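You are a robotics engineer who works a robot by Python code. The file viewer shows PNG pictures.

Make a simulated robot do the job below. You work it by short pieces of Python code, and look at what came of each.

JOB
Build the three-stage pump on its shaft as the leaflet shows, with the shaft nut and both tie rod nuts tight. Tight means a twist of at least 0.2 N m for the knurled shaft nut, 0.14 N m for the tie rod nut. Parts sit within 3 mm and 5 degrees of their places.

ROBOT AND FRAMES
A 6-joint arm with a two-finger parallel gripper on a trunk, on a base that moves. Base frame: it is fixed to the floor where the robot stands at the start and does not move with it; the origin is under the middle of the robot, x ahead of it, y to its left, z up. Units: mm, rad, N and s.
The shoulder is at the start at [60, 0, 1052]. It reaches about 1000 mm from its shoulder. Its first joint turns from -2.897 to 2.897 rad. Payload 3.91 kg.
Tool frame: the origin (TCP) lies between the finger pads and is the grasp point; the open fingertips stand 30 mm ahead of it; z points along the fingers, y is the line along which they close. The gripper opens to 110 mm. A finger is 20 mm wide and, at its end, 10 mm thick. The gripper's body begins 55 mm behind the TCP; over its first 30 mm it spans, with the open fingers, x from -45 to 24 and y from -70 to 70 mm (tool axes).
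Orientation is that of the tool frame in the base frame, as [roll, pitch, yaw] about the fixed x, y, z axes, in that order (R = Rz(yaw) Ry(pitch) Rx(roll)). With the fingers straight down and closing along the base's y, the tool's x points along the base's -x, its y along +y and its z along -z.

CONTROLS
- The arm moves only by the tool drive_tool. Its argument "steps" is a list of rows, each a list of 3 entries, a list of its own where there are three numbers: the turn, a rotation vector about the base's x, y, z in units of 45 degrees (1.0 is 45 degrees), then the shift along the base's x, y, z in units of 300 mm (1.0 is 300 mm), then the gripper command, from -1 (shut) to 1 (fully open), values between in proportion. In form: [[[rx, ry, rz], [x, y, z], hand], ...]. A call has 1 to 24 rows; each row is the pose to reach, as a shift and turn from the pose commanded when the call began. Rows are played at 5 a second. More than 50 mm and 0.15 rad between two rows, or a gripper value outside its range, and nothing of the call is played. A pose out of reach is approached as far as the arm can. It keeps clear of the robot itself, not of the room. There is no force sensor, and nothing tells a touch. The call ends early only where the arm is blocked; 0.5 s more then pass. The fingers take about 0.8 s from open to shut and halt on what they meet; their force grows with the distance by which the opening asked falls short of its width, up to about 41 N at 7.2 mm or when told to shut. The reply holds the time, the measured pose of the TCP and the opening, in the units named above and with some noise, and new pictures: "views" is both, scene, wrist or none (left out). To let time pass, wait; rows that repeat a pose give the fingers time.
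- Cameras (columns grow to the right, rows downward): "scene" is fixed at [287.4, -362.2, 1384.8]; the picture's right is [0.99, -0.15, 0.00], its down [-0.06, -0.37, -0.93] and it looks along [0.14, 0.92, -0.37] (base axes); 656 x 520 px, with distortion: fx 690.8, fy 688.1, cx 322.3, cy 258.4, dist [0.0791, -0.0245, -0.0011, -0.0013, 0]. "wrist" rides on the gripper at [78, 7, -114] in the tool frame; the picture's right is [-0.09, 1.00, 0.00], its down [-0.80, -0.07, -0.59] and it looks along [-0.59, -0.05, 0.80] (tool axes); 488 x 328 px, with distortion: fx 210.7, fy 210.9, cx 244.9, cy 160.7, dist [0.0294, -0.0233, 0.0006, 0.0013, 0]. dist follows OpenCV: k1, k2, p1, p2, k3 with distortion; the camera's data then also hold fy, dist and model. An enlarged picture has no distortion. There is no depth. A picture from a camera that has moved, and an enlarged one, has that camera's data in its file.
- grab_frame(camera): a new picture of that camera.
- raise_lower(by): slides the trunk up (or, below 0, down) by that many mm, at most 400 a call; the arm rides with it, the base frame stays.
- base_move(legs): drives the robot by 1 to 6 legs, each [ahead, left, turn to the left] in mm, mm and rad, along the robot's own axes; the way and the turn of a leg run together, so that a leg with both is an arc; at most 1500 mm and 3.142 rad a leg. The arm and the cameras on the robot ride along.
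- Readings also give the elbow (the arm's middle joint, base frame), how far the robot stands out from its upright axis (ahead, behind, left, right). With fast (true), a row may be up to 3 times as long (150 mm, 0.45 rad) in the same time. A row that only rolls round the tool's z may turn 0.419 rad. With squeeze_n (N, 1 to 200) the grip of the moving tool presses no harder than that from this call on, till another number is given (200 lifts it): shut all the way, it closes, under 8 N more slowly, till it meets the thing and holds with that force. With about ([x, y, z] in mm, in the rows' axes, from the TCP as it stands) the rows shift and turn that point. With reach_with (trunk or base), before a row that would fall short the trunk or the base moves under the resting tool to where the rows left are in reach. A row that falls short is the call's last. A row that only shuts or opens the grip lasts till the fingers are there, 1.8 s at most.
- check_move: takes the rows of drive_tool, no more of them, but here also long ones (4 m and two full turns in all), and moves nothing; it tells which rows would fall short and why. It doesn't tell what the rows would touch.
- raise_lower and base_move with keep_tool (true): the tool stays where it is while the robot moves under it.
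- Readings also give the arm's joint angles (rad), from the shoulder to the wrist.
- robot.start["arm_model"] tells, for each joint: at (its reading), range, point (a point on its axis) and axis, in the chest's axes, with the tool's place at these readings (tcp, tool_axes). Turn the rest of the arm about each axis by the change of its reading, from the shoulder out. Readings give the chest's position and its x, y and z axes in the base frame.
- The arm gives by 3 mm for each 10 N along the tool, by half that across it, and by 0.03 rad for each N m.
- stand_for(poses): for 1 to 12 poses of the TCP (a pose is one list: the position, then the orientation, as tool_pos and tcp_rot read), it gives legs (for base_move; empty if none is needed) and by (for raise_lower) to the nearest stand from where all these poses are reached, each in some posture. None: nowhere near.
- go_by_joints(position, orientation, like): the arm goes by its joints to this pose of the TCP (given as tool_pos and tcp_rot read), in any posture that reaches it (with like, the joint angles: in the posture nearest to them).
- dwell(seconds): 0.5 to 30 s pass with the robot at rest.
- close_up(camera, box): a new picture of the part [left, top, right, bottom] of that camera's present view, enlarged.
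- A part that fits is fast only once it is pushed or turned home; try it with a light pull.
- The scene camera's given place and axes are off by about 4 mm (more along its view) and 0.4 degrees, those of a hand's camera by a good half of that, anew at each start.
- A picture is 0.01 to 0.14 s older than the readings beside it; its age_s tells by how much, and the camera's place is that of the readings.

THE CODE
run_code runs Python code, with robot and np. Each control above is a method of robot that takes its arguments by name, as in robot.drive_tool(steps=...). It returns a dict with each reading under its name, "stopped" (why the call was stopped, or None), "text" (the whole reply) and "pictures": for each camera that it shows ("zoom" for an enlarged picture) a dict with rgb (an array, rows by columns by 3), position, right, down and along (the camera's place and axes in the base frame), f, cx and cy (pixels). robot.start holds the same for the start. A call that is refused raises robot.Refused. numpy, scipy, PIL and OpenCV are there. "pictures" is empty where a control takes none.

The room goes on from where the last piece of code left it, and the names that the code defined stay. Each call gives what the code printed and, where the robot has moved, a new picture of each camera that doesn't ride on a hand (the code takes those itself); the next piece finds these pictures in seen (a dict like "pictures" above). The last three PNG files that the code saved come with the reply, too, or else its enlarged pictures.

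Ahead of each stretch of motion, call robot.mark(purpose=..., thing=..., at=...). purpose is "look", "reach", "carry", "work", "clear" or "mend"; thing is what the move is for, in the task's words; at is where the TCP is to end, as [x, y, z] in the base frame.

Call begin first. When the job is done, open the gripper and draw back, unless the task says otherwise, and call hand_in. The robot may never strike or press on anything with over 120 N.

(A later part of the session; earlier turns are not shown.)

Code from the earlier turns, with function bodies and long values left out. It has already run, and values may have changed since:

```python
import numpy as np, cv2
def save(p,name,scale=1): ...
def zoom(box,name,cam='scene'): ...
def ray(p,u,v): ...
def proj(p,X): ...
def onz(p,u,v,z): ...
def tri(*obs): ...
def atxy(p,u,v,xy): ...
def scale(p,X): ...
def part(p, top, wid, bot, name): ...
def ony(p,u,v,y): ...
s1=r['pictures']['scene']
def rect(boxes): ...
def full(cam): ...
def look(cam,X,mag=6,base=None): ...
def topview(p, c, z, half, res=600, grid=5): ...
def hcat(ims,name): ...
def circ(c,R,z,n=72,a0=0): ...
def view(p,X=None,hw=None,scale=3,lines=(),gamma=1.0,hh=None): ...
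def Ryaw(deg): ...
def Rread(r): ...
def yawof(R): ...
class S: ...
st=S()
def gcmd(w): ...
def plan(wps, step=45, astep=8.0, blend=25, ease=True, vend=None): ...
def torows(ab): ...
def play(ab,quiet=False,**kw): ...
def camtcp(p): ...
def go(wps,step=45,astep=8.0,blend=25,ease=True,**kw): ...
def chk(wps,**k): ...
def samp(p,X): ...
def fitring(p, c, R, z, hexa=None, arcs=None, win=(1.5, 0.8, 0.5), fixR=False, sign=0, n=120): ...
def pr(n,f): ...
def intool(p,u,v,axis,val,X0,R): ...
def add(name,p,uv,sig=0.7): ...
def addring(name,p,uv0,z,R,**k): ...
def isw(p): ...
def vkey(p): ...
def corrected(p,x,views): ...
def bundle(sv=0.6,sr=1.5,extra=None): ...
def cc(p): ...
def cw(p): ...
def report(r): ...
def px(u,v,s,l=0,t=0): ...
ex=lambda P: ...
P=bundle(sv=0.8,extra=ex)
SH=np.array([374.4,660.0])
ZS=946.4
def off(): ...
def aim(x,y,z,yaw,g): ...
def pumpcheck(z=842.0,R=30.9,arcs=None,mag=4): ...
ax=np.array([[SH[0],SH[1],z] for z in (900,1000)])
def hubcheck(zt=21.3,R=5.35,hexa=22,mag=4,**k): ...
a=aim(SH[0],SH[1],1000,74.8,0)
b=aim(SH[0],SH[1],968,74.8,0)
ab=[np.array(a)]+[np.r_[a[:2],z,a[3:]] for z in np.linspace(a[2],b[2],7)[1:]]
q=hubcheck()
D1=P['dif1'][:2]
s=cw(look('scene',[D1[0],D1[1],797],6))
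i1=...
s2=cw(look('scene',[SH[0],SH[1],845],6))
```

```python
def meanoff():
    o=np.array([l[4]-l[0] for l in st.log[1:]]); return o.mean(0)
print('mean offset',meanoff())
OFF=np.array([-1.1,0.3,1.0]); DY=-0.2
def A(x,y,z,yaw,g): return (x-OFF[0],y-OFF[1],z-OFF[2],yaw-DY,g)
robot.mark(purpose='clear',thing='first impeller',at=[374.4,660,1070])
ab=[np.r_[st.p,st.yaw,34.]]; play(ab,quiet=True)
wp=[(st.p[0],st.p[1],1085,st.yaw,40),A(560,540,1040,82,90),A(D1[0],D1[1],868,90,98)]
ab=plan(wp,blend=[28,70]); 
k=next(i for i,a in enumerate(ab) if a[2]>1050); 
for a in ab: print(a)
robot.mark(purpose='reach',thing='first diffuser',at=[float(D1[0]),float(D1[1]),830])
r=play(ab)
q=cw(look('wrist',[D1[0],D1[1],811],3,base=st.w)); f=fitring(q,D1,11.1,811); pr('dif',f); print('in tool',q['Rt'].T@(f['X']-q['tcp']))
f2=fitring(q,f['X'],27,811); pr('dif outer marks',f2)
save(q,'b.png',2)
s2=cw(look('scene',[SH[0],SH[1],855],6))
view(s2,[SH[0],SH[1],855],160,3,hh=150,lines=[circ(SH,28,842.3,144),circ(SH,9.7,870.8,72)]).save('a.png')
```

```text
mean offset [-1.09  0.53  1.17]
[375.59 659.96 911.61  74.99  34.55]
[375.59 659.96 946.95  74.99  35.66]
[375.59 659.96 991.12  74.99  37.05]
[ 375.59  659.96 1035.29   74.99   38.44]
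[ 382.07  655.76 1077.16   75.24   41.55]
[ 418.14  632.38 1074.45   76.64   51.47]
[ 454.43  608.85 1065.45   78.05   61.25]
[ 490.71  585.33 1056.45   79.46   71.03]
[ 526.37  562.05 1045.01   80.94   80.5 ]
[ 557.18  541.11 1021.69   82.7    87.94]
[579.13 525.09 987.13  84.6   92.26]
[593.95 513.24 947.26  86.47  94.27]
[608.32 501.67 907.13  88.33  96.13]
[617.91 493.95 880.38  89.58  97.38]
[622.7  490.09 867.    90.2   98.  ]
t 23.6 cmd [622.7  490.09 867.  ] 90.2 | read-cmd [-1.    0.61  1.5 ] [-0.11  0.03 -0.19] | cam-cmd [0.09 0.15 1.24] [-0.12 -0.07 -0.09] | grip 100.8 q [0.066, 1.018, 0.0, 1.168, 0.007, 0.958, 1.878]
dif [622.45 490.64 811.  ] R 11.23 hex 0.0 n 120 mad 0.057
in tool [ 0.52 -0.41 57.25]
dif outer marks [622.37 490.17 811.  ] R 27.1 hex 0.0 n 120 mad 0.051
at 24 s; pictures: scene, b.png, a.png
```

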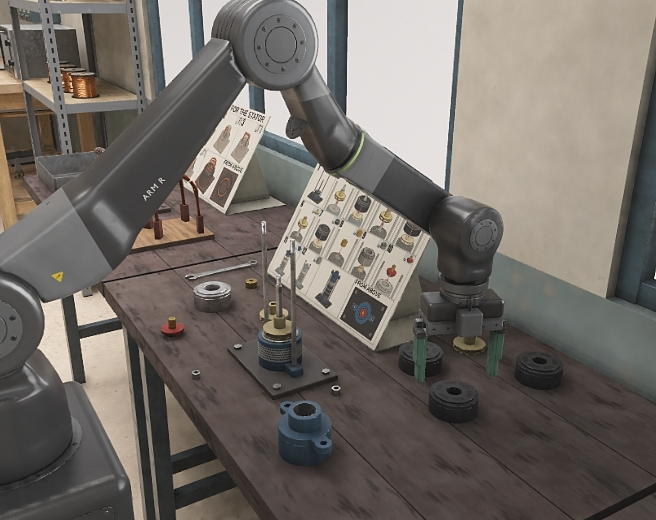

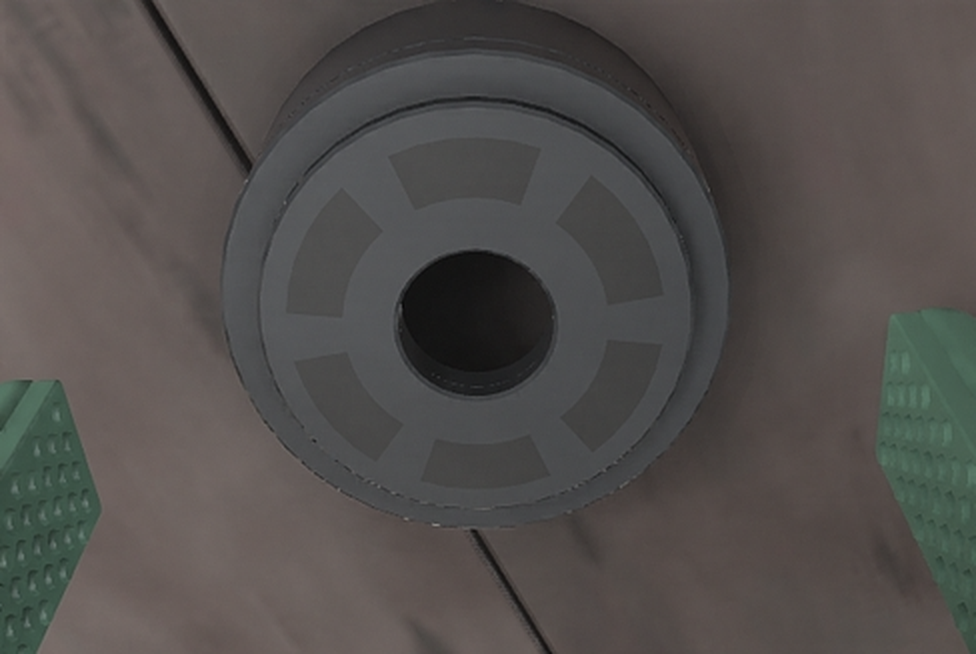

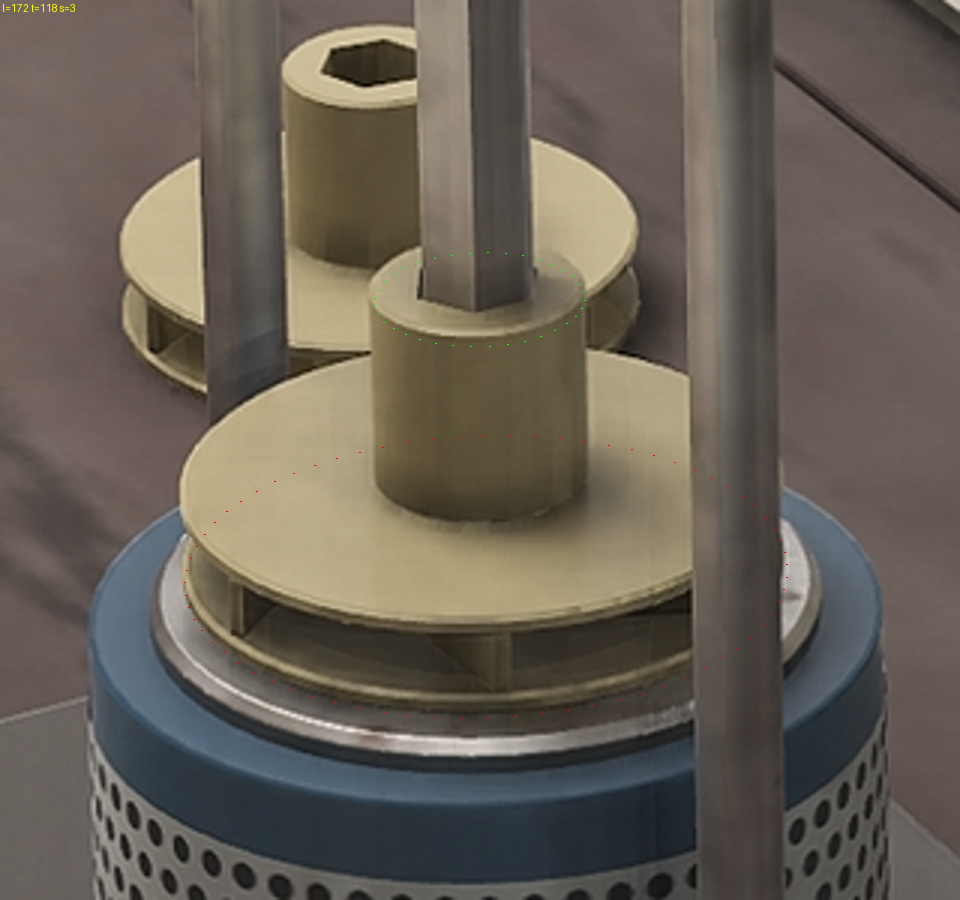

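```python
def steps_grip(ab,sched):
    # sched: list of (first row index, opening)
    for i,a in enumerate(ab):
        for k,g in sched:
            if i>=k: a[4]=g
    return ab
d=f2['X'][:2]-q['tcp'][:2]; print(d)
ab=plan([(st.p[0]+d[0],st.p[1]+d[1],st.p[2]-38.7,st.yaw,88)],step=30); steps_grip(ab,[(0,88)])
ab+=[np.r_[ab[-1][:4],0.]]
r=play(ab)
q=hubcheck(zt=18.5,R=27,hexa=None,mag=2.5); save(q,'b.png',2)
s=cw(look('scene',[D1[0],D1[1],805],6)); view(s,scale=1.4,gamma=0.7).save('a.png')
```

```text
[-0.42 -0.07]
t 25.8 cmd [622.27 490.02 828.3 ] 90.2 | read-cmd [-1.57  0.08  1.2 ] [-0.11  0.15 -0.13] | cam-cmd [-1.58  0.82  1.27] [-0.12  0.07 -0.03] | grip 71.9 q [0.065, 1.08, 0.0, 1.168, 0.009, 0.895, 1.878]
held [620.51 490.32 811.07] R 27.13 hex 0.0 n 120 mad 0.051
   in tool [-0.48 -0.17 18.5 ] tcp [620.7  490.85 829.57] 90.17
at 26 s; pictures: scene, b.png, a.png
```

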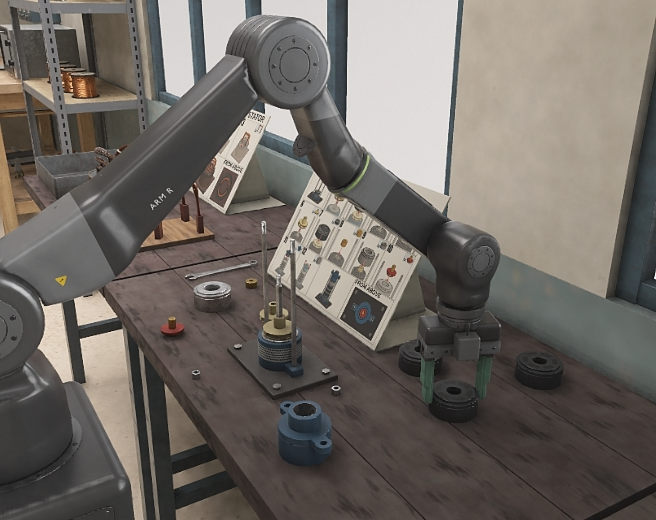

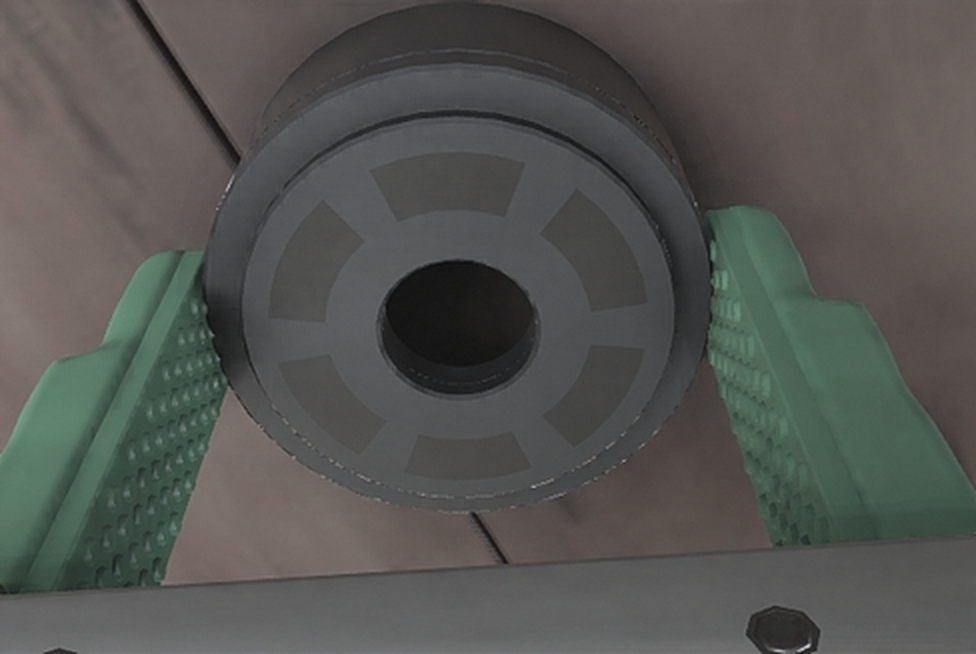

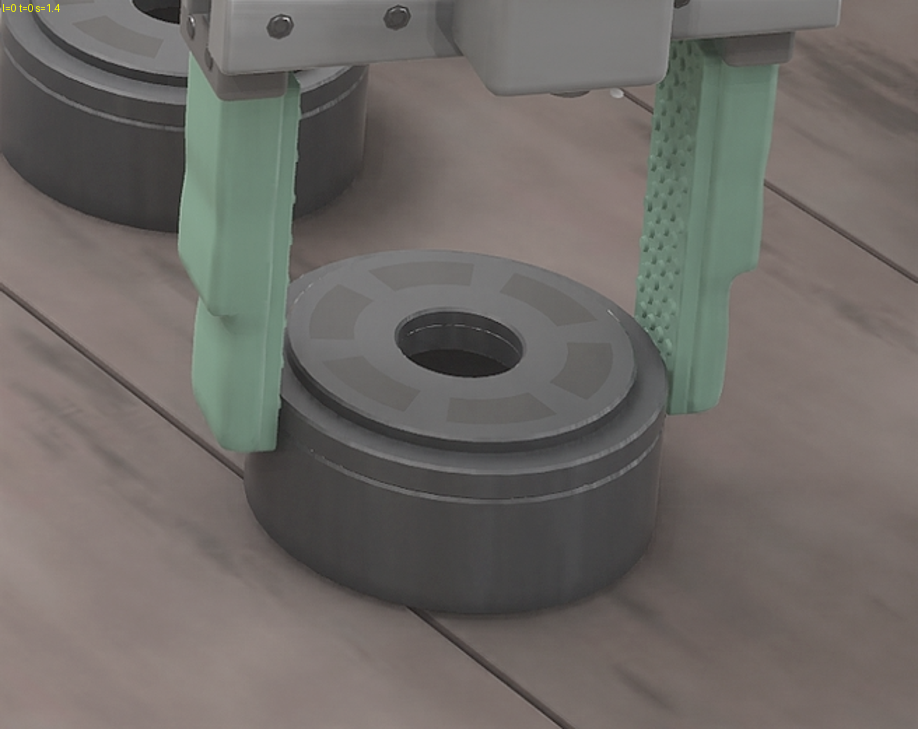

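```python
def over(o,z,yaw=75,g=0,c=None):
    c=SH if c is None else c
    w=Ryaw(yaw)@np.array([o[0],o[1],0]); return A(c[0]-w[0],c[1]-w[1],z,yaw,g)
def descend(z0,z1,x,y,yaw,g,step):
    n=int(np.ceil(abs(z0-z1)/step)); return [np.array([x,y,z,yaw,g]) for z in np.linspace(z0,z1,n+1)[1:]]
o=(-0.45,-0.1)
wp=[(st.p[0],st.p[1],930,st.yaw,0),A(480,590,1110,78,0),over(o,1115),over(o,963)]
ab=plan(wp,blend=[60,70,30],step=40)
for a in ab: print(a)
robot.mark(purpose='carry',thing='first diffuser',at=[374.4,660,893])
r=play(ab)
def tipcheck(zt,R=27,mag=3.5):
    q=cw(look('wrist',st.p+[0,0,-zt],mag,base=st.w)); X=q['tcp']+q['Rt']@[0,0,zt]
    f=fitring(q,X,R,X[2]); pr('held',f); h=q['Rt'].T@(f['X']-q['tcp']); print('   held in tool',h)
    zs=q['tcp'][2]-(st.p[2]+OFF[2]-ZS)
    g=fitring(q,X,2.97,zs,win=(1.5,0.8,0.5),sign=-1); pr('tip',g); print('   tip in tool',q['Rt'].T@(g['X']-q['tcp']),' tip-held world',g['X'][:2]-f['X'][:2])
    return q,g['X'][:2]-f['X'][:2]
q,e=tipcheck(18.5); save(q,'b.png',2)
s=cw(look('scene',[SH[0],SH[1],940],5)); view(s,scale=1.4,gamma=0.7).save('a.png')
```

```text
[622.27 490.02 844.24  90.2    0.  ]
[622.27 490.02 876.13  90.2    0.  ]
[617.68 493.27 915.4   89.81   0.  ]
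[603.18 503.5  950.92  88.58   0.  ]
[581.98 518.47 981.09  86.77   0.  ]
[ 559.36  534.44 1009.77   84.85    0.  ]
[ 536.75  550.41 1038.44   82.93    0.  ]
[ 513.92  566.51 1066.86   81.01    0.  ]
[ 487.75  584.7  1090.65   79.22    0.  ]
[ 457.52  605.33 1106.14   77.71    0.  ]
[ 424.84  627.29 1111.67   76.6     0.  ]
[ 391.77  649.38 1112.03   75.66    0.  ]
[ 375.71  660.11 1081.57   75.2     0.  ]
[ 375.71  660.11 1041.71   75.2     0.  ]
[ 375.71  660.11 1001.86   75.2     0.  ]
[375.71 660.11 975.29  75.2    0.  ]
[375.71 660.11 962.    75.2    0.  ]
t 29.6 cmd [375.71 660.11 962.  ] 75.2 | read-cmd [-1.31  1.09  0.1 ] [-0.17  0.01 -0.09] | cam-cmd [ 0.31  0.06 -0.46] [ 0.04 -0.02 -0.01] | grip 71.9 q [-0.459, 0.604, 0.0, 1.646, 0.012, 0.887, 2.662]
held [375.72 659.74 943.04] R 27.12 hex 0.0 n 120 mad 0.043
   held in tool [-0.5  -0.19 18.5 ]
tip [374.91 659.09 944.94] R 3.0 hex 0.0 n 120 mad 0.031
   tip in tool [-1.33 -0.8  16.6 ]  tip-held world [-0.81 -0.65]
at 30 s; pictures: scene, b.png, a.png
```

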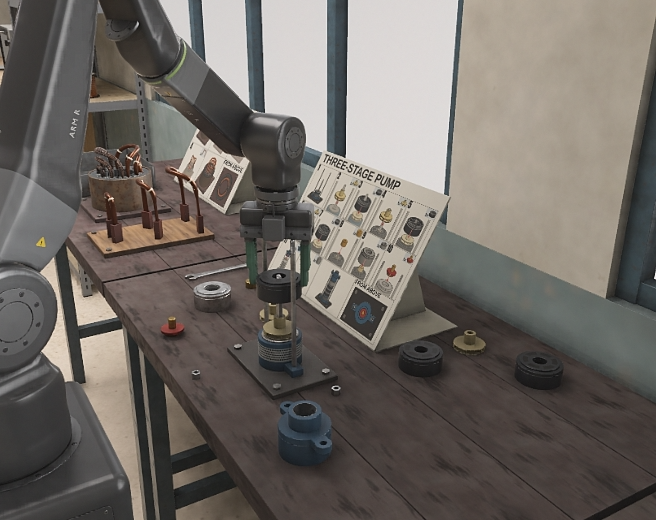

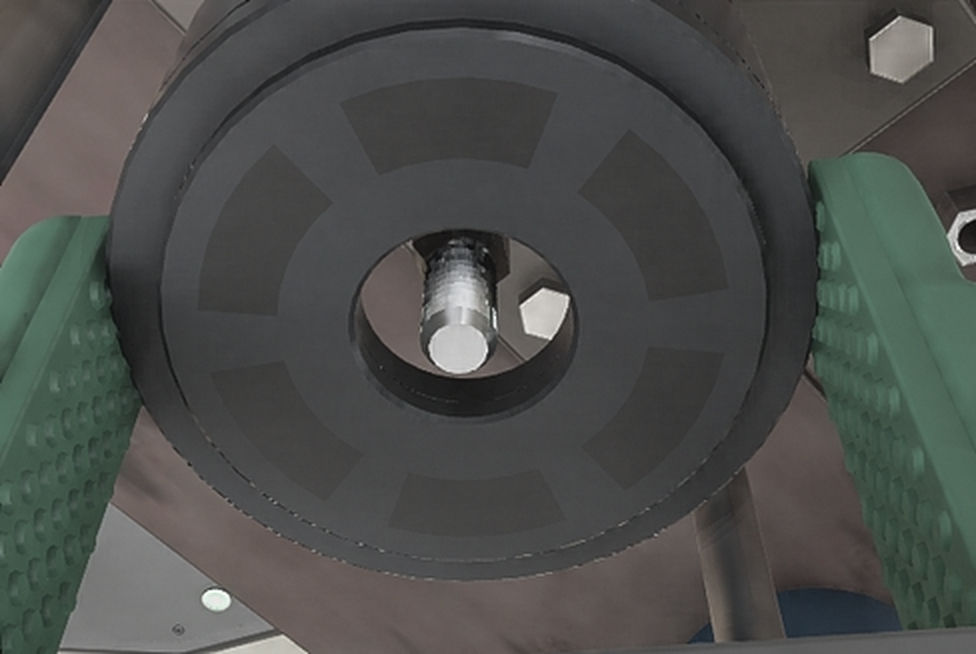

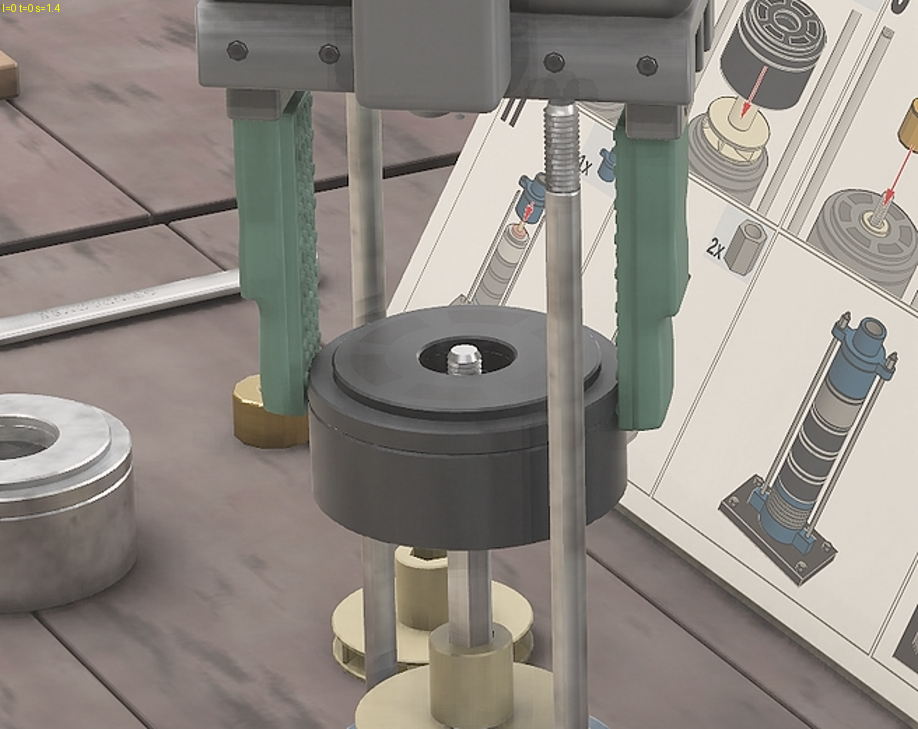

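```python
x,y,z=st.p[0]+e[0],st.p[1]+e[1],st.p[2]
ab=[np.array([x,y,z-dz,st.yaw,0]) for dz in (8,22,38,52,61,66,69,70.3)]
r=play(ab)
q=hubcheck(zt=18.5,R=27,hexa=None,mag=3,arcs=[(-60,210)]); save(q,'b.png',2)
s=cw(look('scene',[SH[0],SH[1],860],6)); view(s,scale=2,gamma=0.6,lines=[circ(SH,37,843,144),circ(SH,37,871.5,144)]).save('a.png')
```

```text
t 31.6 cmd [374.91 659.46 891.7 ] 75.2 | read-cmd [-0.81  1.04  1.1 ] [-0.17  0.01 -0.09] | cam-cmd [-1.22  0.06  1.55] [ 0.01 -0.09 -0.08] | grip 71.9 q [-0.463, 0.738, 0.0, 1.688, 0.014, 0.71, 2.662]
held [373.43 659.07 874.75] R 27.13 hex 0.0 n 91 mad 0.05
   in tool [-0.51 -0.16 18.5 ] tcp [373.69 659.52 893.25] 75.12
at 32 s; pictures: scene, b.png, a.png
```

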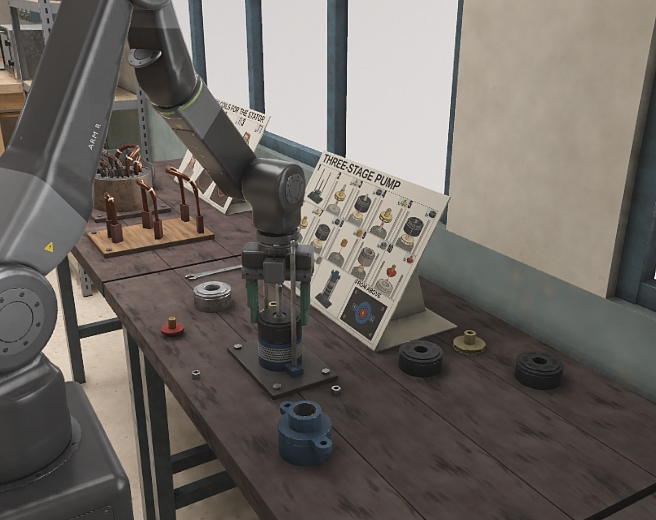

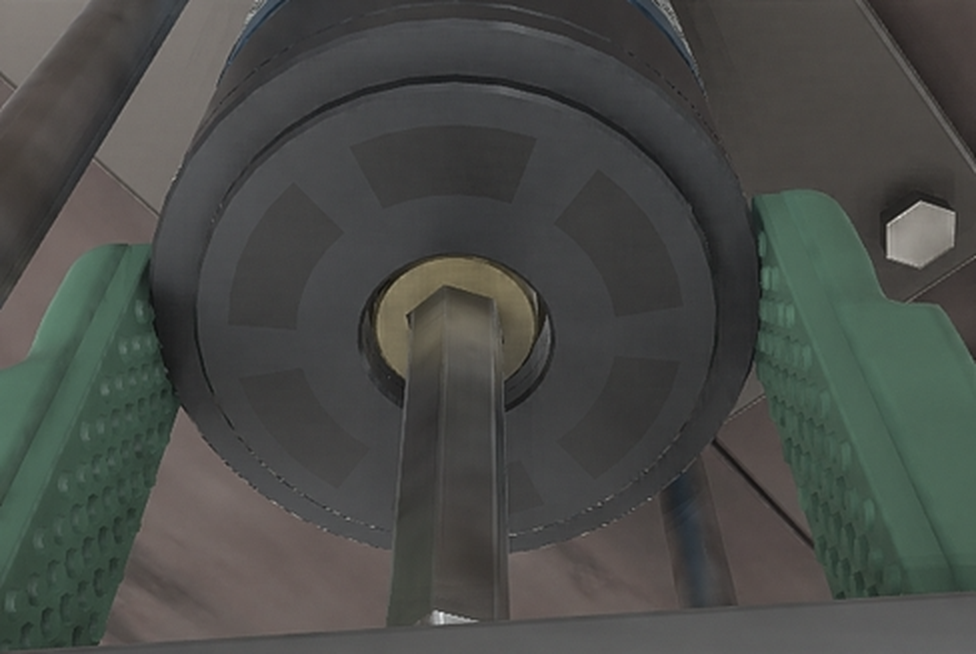

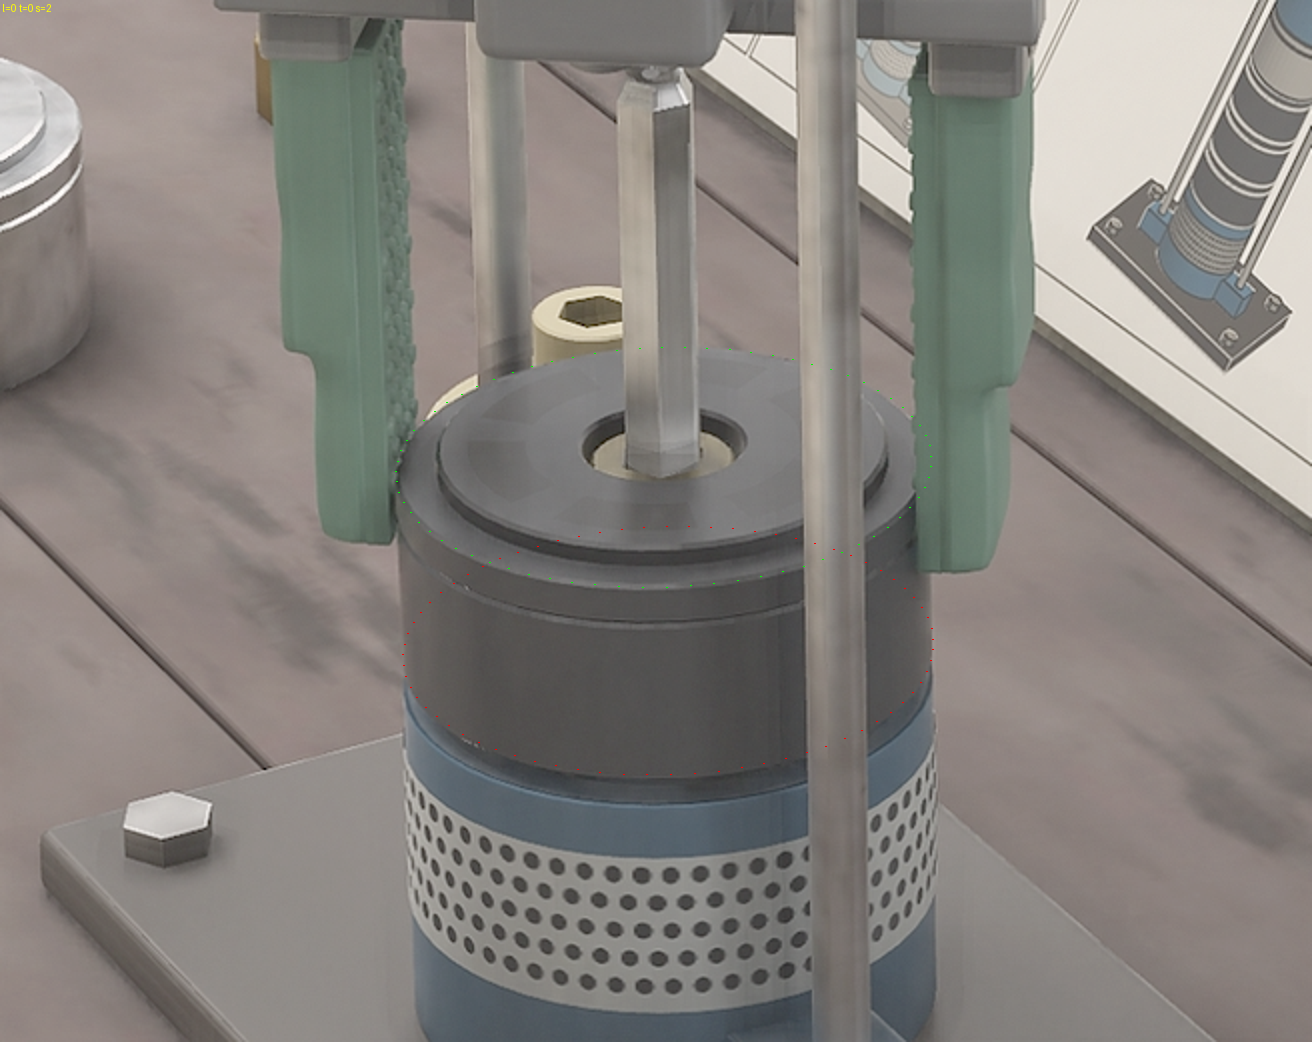

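```python
IC=P['impC'][:2].copy()
robot.mark(purpose='clear',thing='first diffuser',at=[374.4,660,1070])
play([np.r_[st.p,st.yaw,86.]],quiet=True)
wp=[(st.p[0],st.p[1],1085,st.yaw,86),A(378,800,1075,75,44),A(IC[0],IC[1],1000,75,44),A(IC[0],IC[1],862,75,44)]
ab=plan(wp,blend=[25,40,40]); k=next(i for i,a in enumerate(ab) if a[2]>1060); steps_grip(ab,[(0,86),(k,44)])
for a in ab: print(a)
robot.mark(purpose='reach',thing='second impeller',at=[float(IC[0]),float(IC[1]),830])
r=play(ab)
def impcheck(c,z=808.5,hexa=20):
    q=cw(look('wrist',[c[0],c[1],z],4.5,base=st.w)); zt=st.p[2]+OFF[2]-z
    zz=q['tcp'][2]-zt
    best=None
    for h in (hexa-20,hexa,hexa+20):
        f=fitring(q,c,5.37,zz,hexa=h,win=(3,2,1.2,0.6),sign=1)
        if best is None or f['mad']<best['mad']: best=f
    f=best; pr('imp',f); print('   in tool',q['Rt'].T@(f['X']-q['tcp']),'rel yaw',round(f['hex']-yawof(q['Rt']),1))
    return q,f
q,f=impcheck(IC); save(q,'b.png',2)
s=cw(look('scene',[SH[0],SH[1],858],6)); view(s,scale=2,gamma=0.6,lines=[circ(SH,37,839,144),circ(SH,37,867,144)]).save('a.png')
```

```text
[374.91 659.46 909.42  75.2   86.  ]
[374.91 659.46 944.85  75.2   86.  ]
[374.91 659.46 989.14  75.2   86.  ]
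[ 374.91  659.46 1033.43   75.2    86.  ]
[ 375.05  664.24 1076.7    75.2    44.  ]
[ 376.32  706.6  1081.3    75.2    44.  ]
[ 377.64  750.74 1077.84   75.2    44.  ]
[ 378.84  793.17 1067.01   75.2    44.  ]
[ 379.45  822.39 1034.51   75.2    44.  ]
[379.7  838.83 993.56  75.2   44.  ]
[379.76 842.8  949.58  75.2   44.  ]
[379.76 842.8  905.29  75.2   44.  ]
[379.76 842.8  875.76  75.2   44.  ]
[379.76 842.8  861.    75.2   44.  ]
t 35.7 cmd [379.76 842.8  861.  ] 75.2 | read-cmd [-0.66  0.3   1.  ] [-0.02  0.16 -0.14] | cam-cmd [0.13 0.55 0.04] [ 0.21  0.23 -0.13] | grip 44.4 q [-0.66, 0.995, 0.0, 1.225, 0.016, 0.915, 2.861]
imp [379.27 843.04 807.54] R 5.4 hex 14.4 n 90 mad 0.025
   in tool [-0.61 -0.25 53.5 ] rel yaw -60.7
at 36 s; pictures: scene, b.png, a.png
```

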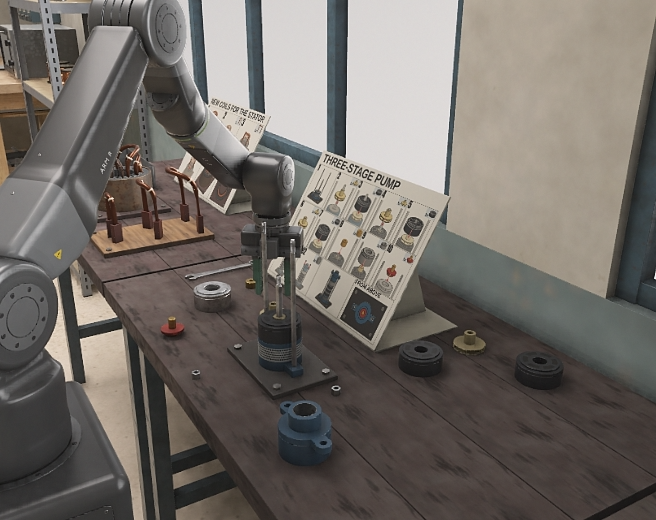

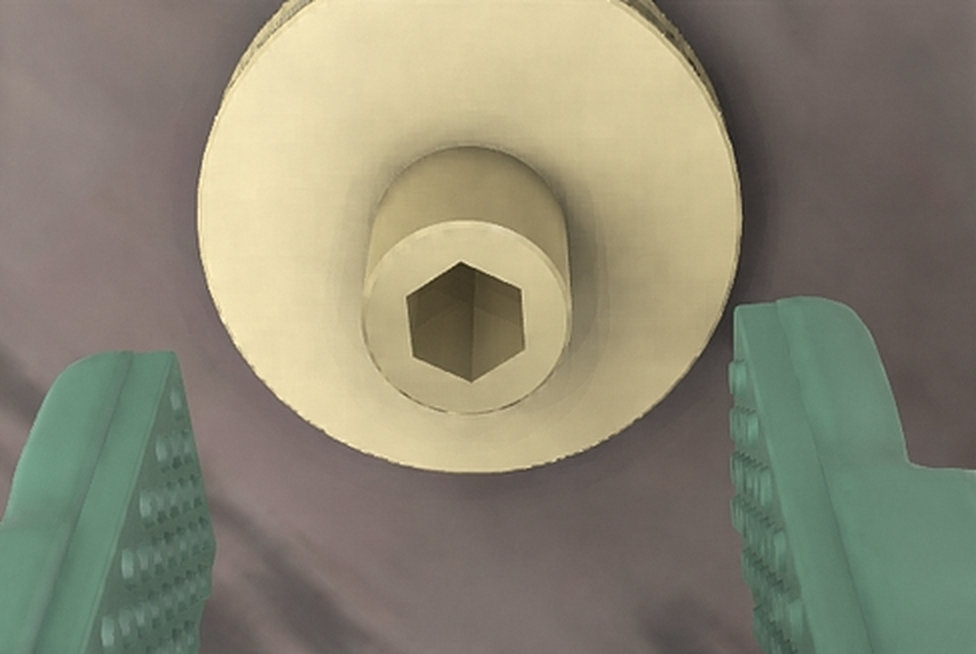

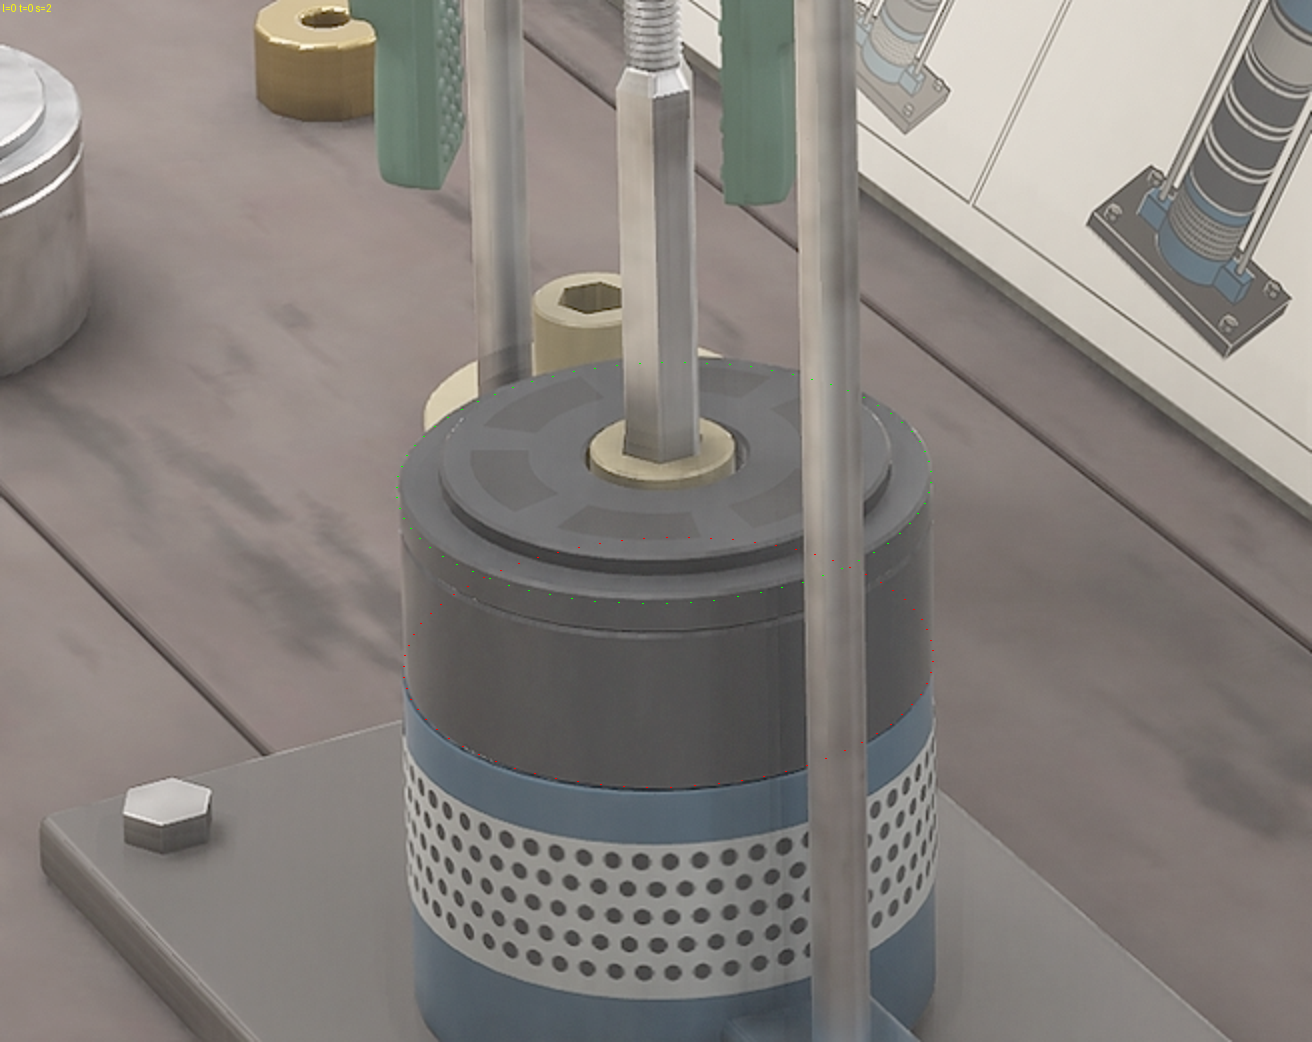

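```python
d=f['X'][:2]-q['tcp'][:2]
ab=plan([(st.p[0]+d[0],st.p[1]+d[1],st.p[2]-35.5,st.yaw-3.5,34)],step=30); steps_grip(ab,[(0,34)])
ab+=[np.r_[ab[-1][:4],0.]]
r=play(ab)
def heldimp(zt,hexa):
    q=cw(look('wrist',st.p+[0,0,-zt],5,base=st.w))
    for it in range(2):
        X=q['tcp']+q['Rt']@[0,0,zt]; f=fitring(q,X,5.38,X[2],hexa=hexa,sign=1)
        h=q['Rt'].T@(f['X']-q['tcp']); print('zt',round(zt,1),'R',f['R'],'hex',f['hex'],'mad',f['mad'],'in tool',h)
        if it==0: h0=h
        break
    return q,h,f['hex']-yawof(q['Rt'])
q,h,rel=heldimp(18,14.4); print('rel',rel); save(q,'b.png',1.5)
yw=21.9-rel; yw=(yw-45)%60+45; print('place yaw',yw)
assert abs(r['grip_width']-18.6)<1 and 72<yw<82 and np.hypot(*h[:2])<1.5
wp=[(st.p[0],st.p[1],1000,st.yaw,0),A(377,790,1105,75,0),over(h,1105,yw),over(h,ZS+18+28.5+4,yw)]
ab=plan(wp,blend=[60,50,25],step=42)
for a in ab: print(a)
robot.mark(purpose='carry',thing='second impeller',at=[374.4,660,918])
r=play(ab)
q,h,rel=heldimp(18,21.9)
q=pumpcheck(z=870,R=27,arcs=[(-20,170)])
s=cw(look('scene',[SH[0],SH[1],955],6))
zt=st.p[2]+OFF[2]
view(s,scale=1.6,lines=[ax,circ(SH,28,zt-18-28.5,144),circ(SH,10,zt-18)]).save('a.png'); save(q,'b.png',2)
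```

```text
t 37.3 cmd [379.14 842.48 825.5 ] 71.7 | read-cmd [-0.74 -0.08  1.4 ] [-0.07 -0.01 -0.31] | cam-cmd [-0.51 -0.26  0.92] [ 0.04 -0.06 -0.36] | grip 18.2 q [-0.663, 1.052, 0.0, 1.23, 0.01, 0.852, 2.93]
zt 18 R 5.41 hex 14.6 mad 0.024 in tool [ 0.82 -0.04 18.  ]
rel -56.73608059059887
place yaw 78.63608059059887
[379.14 842.48 842.18  71.7    0.  ]
[379.14 842.48 875.54  71.7    0.  ]
[379.14 842.48 917.24  71.7    0.  ]
[379.13 841.79 958.93  71.75   0.  ]
[ 379.    835.36 1000.08   72.17    0.  ]
[ 378.74  821.97 1039.51   73.06    0.  ]
[ 378.34  801.81 1075.89   74.31    0.  ]
[ 377.65  768.24 1099.6    75.71    0.  ]
[ 376.79  727.02 1104.     76.94    0.  ]
[ 375.93  685.33 1104.     78.1     0.  ]
[ 375.38  658.9  1079.3    78.84    0.  ]
[ 375.38  658.89 1037.6    78.84    0.  ]
[ 375.38  658.89 1009.8    78.84    0.  ]
[375.38 658.89 995.9   78.84   0.  ]
t 40.4 cmd [375.38 658.89 995.9 ] 78.8 | read-cmd [-2.08 -0.69  0.  ] [ 0.04  0.2  -0.46] | cam-cmd [-0.21 -1.41  0.97] [ 0.1   0.02 -0.4 ] | grip 18.2 q [-0.456, 0.545, 0.0, 1.62, 0.014, 0.972, 2.599]
zt 18 R 5.41 hex 21.6 mad 0.02 in tool [ 0.82 -0.08 18.  ]
ring [374.67 659.63 870.  ] R 27.29 hex 0.0 n 63 mad 0.291
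   minus shaft [ 0.27 -0.37]
at 40 s; pictures: scene, a.png, b.png
```

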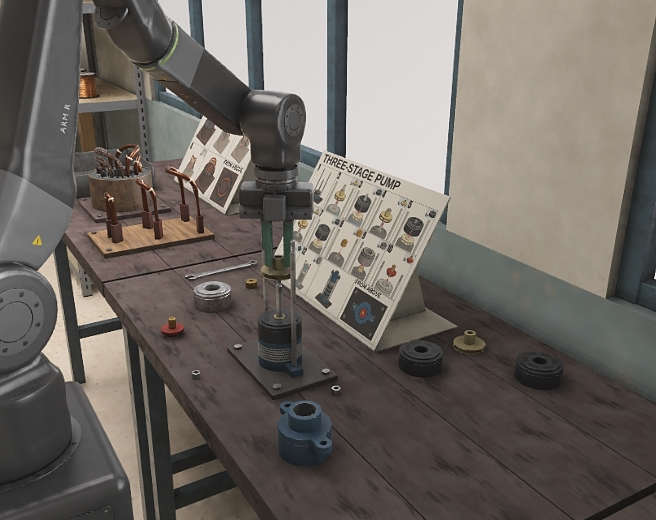

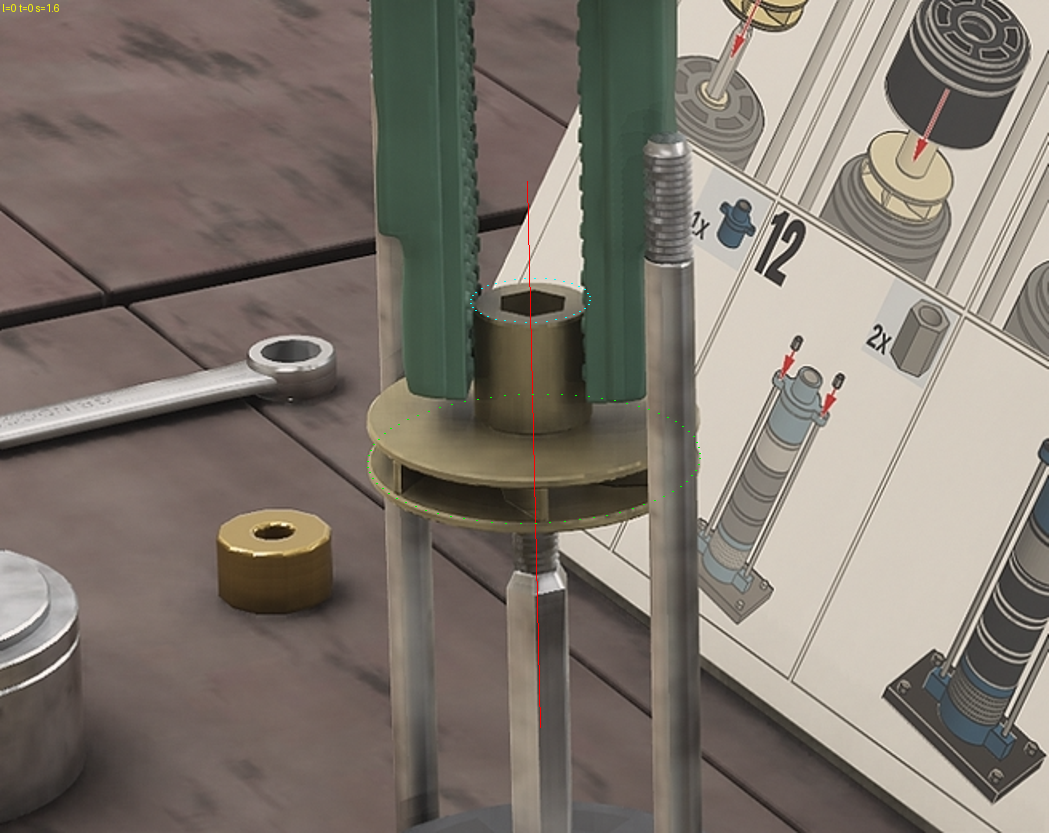

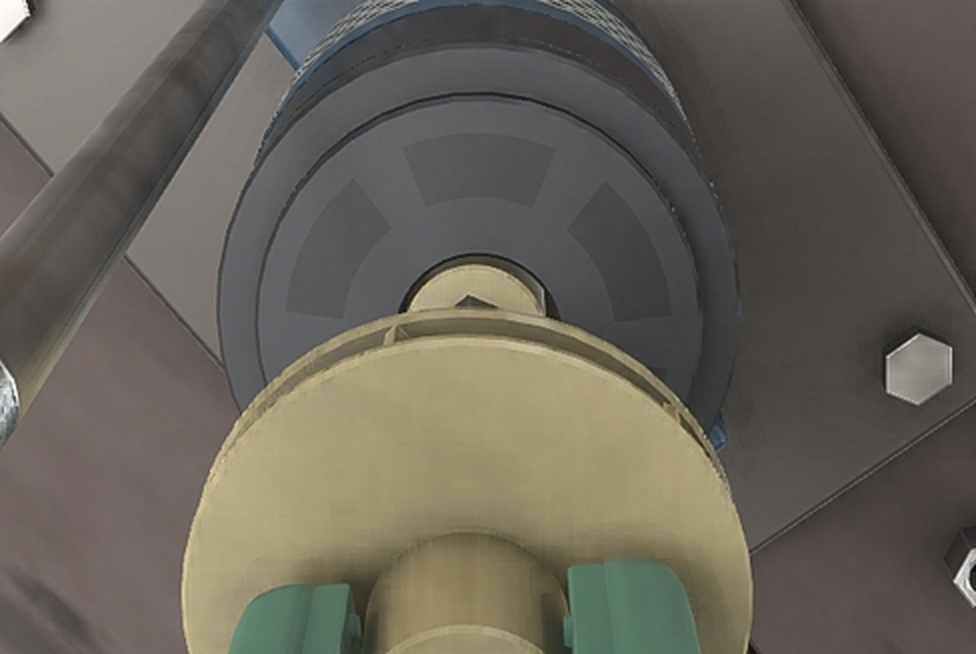

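```python
x,y,z=st.p[0]-0.4,st.p[1]+1.3,st.p[2]
zend=918.4-OFF[2]
zs=[z-1.5,z-6,z-12,z-18,z-24,z-31,z-42,z-55,z-66,zend+4,zend+1.5,zend]
r=play([np.array([x,y,zz,st.yaw+0.2,0]) for zz in zs])
s=cw(look('scene',[SH[0],SH[1],885],6))
view(s,scale=2,gamma=0.8,lines=[circ(SH,28,871.7,144),circ(SH,10,900.2)]).save('a.png')
q=cw(look('wrist',st.p+[0,0,-18],4,base=st.w)); save(q,'b.png',1.5)
```

```text
t 43.0 cmd [374.98 660.19 917.4 ] 79.0 | read-cmd [-1.18  0.11  2.8 ] [-0.19 -0.06 -0.25] | cam-cmd [-0.46 -2.39  4.02] [-0.09  0.01 -0.05] | grip 18.2 q [-0.461, 0.684, 0.0, 1.674, 0.01, 0.78, 2.597]
at 43 s; pictures: scene, a.png, b.png
```

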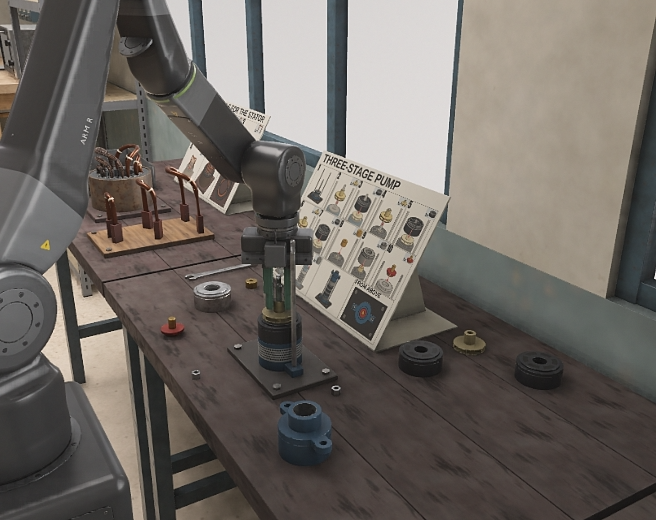

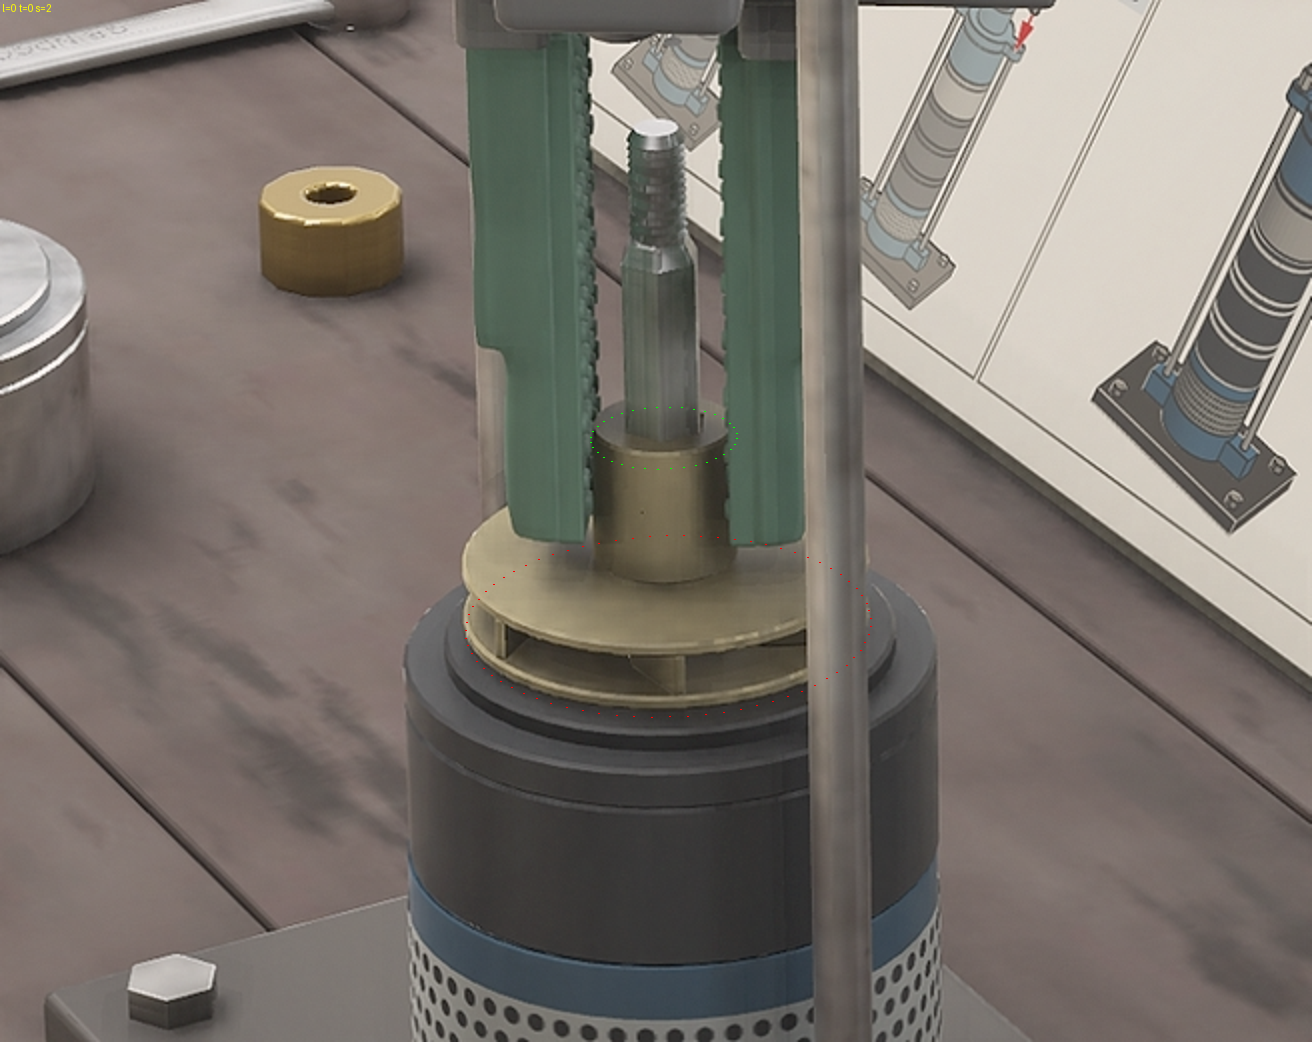

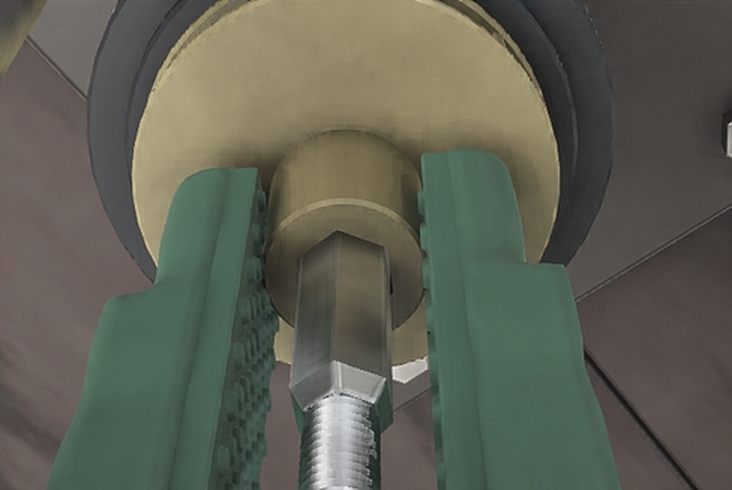

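```python
ZT=779.5
N=np.array([np.cos(np.radians(21.7)),np.sin(np.radians(21.7))]); T=np.array([-N[1],N[0]])
sq=cw(s1)
def nt(X): return np.array([N@X[:2],T@X[:2],X[2] if len(X)>2 else 0])
a=onz(sq,374.5,350,ZT); b=onz(sq,457,327,ZT+1); c=onz(sq,266.5,272,ZT); print('foot',nt(a),nt(b),nt(c))
def onplane(p,u,v,n3,d):
    o,dd=ray(p,u,v); return o+dd*(d-n3@o)/(n3@dd)
T3=np.r_[T,0]
print('top right',nt(onplane(sq,449.5,196.5,T3,T@a[:2])),'top left',nt(onplane(sq,324.5,151.5,T3,T@c[:2])))
print('sill foot',nt(onz(sq,655,403,ZT)),nt(onz(sq,520,332,ZT)))
for k in ('dif2','dif3','impB','snut','bowl','valve','head','shaft'): print(k,nt(P[k]))
z=look('scene',[740,690,880],2.5); save(z,'a.png',1.5)
```

```text
foot [759.12 435.8  779.5 ] [942.93 429.06 780.5 ] [751.79 854.7  779.5 ]
top right [ 907.15  435.8  1041.42] top left [ 903.32  854.7  1038.4 ]
sill foot [1038.33   85.25  779.5 ] [1031.97  356.59  779.5 ]
dif2 [795.56 352.58 810.98]
dif3 [939.27 226.6  810.95]
impB [911.13 360.72 808.49]
snut [689.5  800.75 792.8 ]
bowl [583.83 757.49 816.59]
valve [473.15 678.19 811.31]
head [516.9  254.51 843.7 ]
shaft [591.88 474.79 946.42]
at 43 s; pictures: a.png
```

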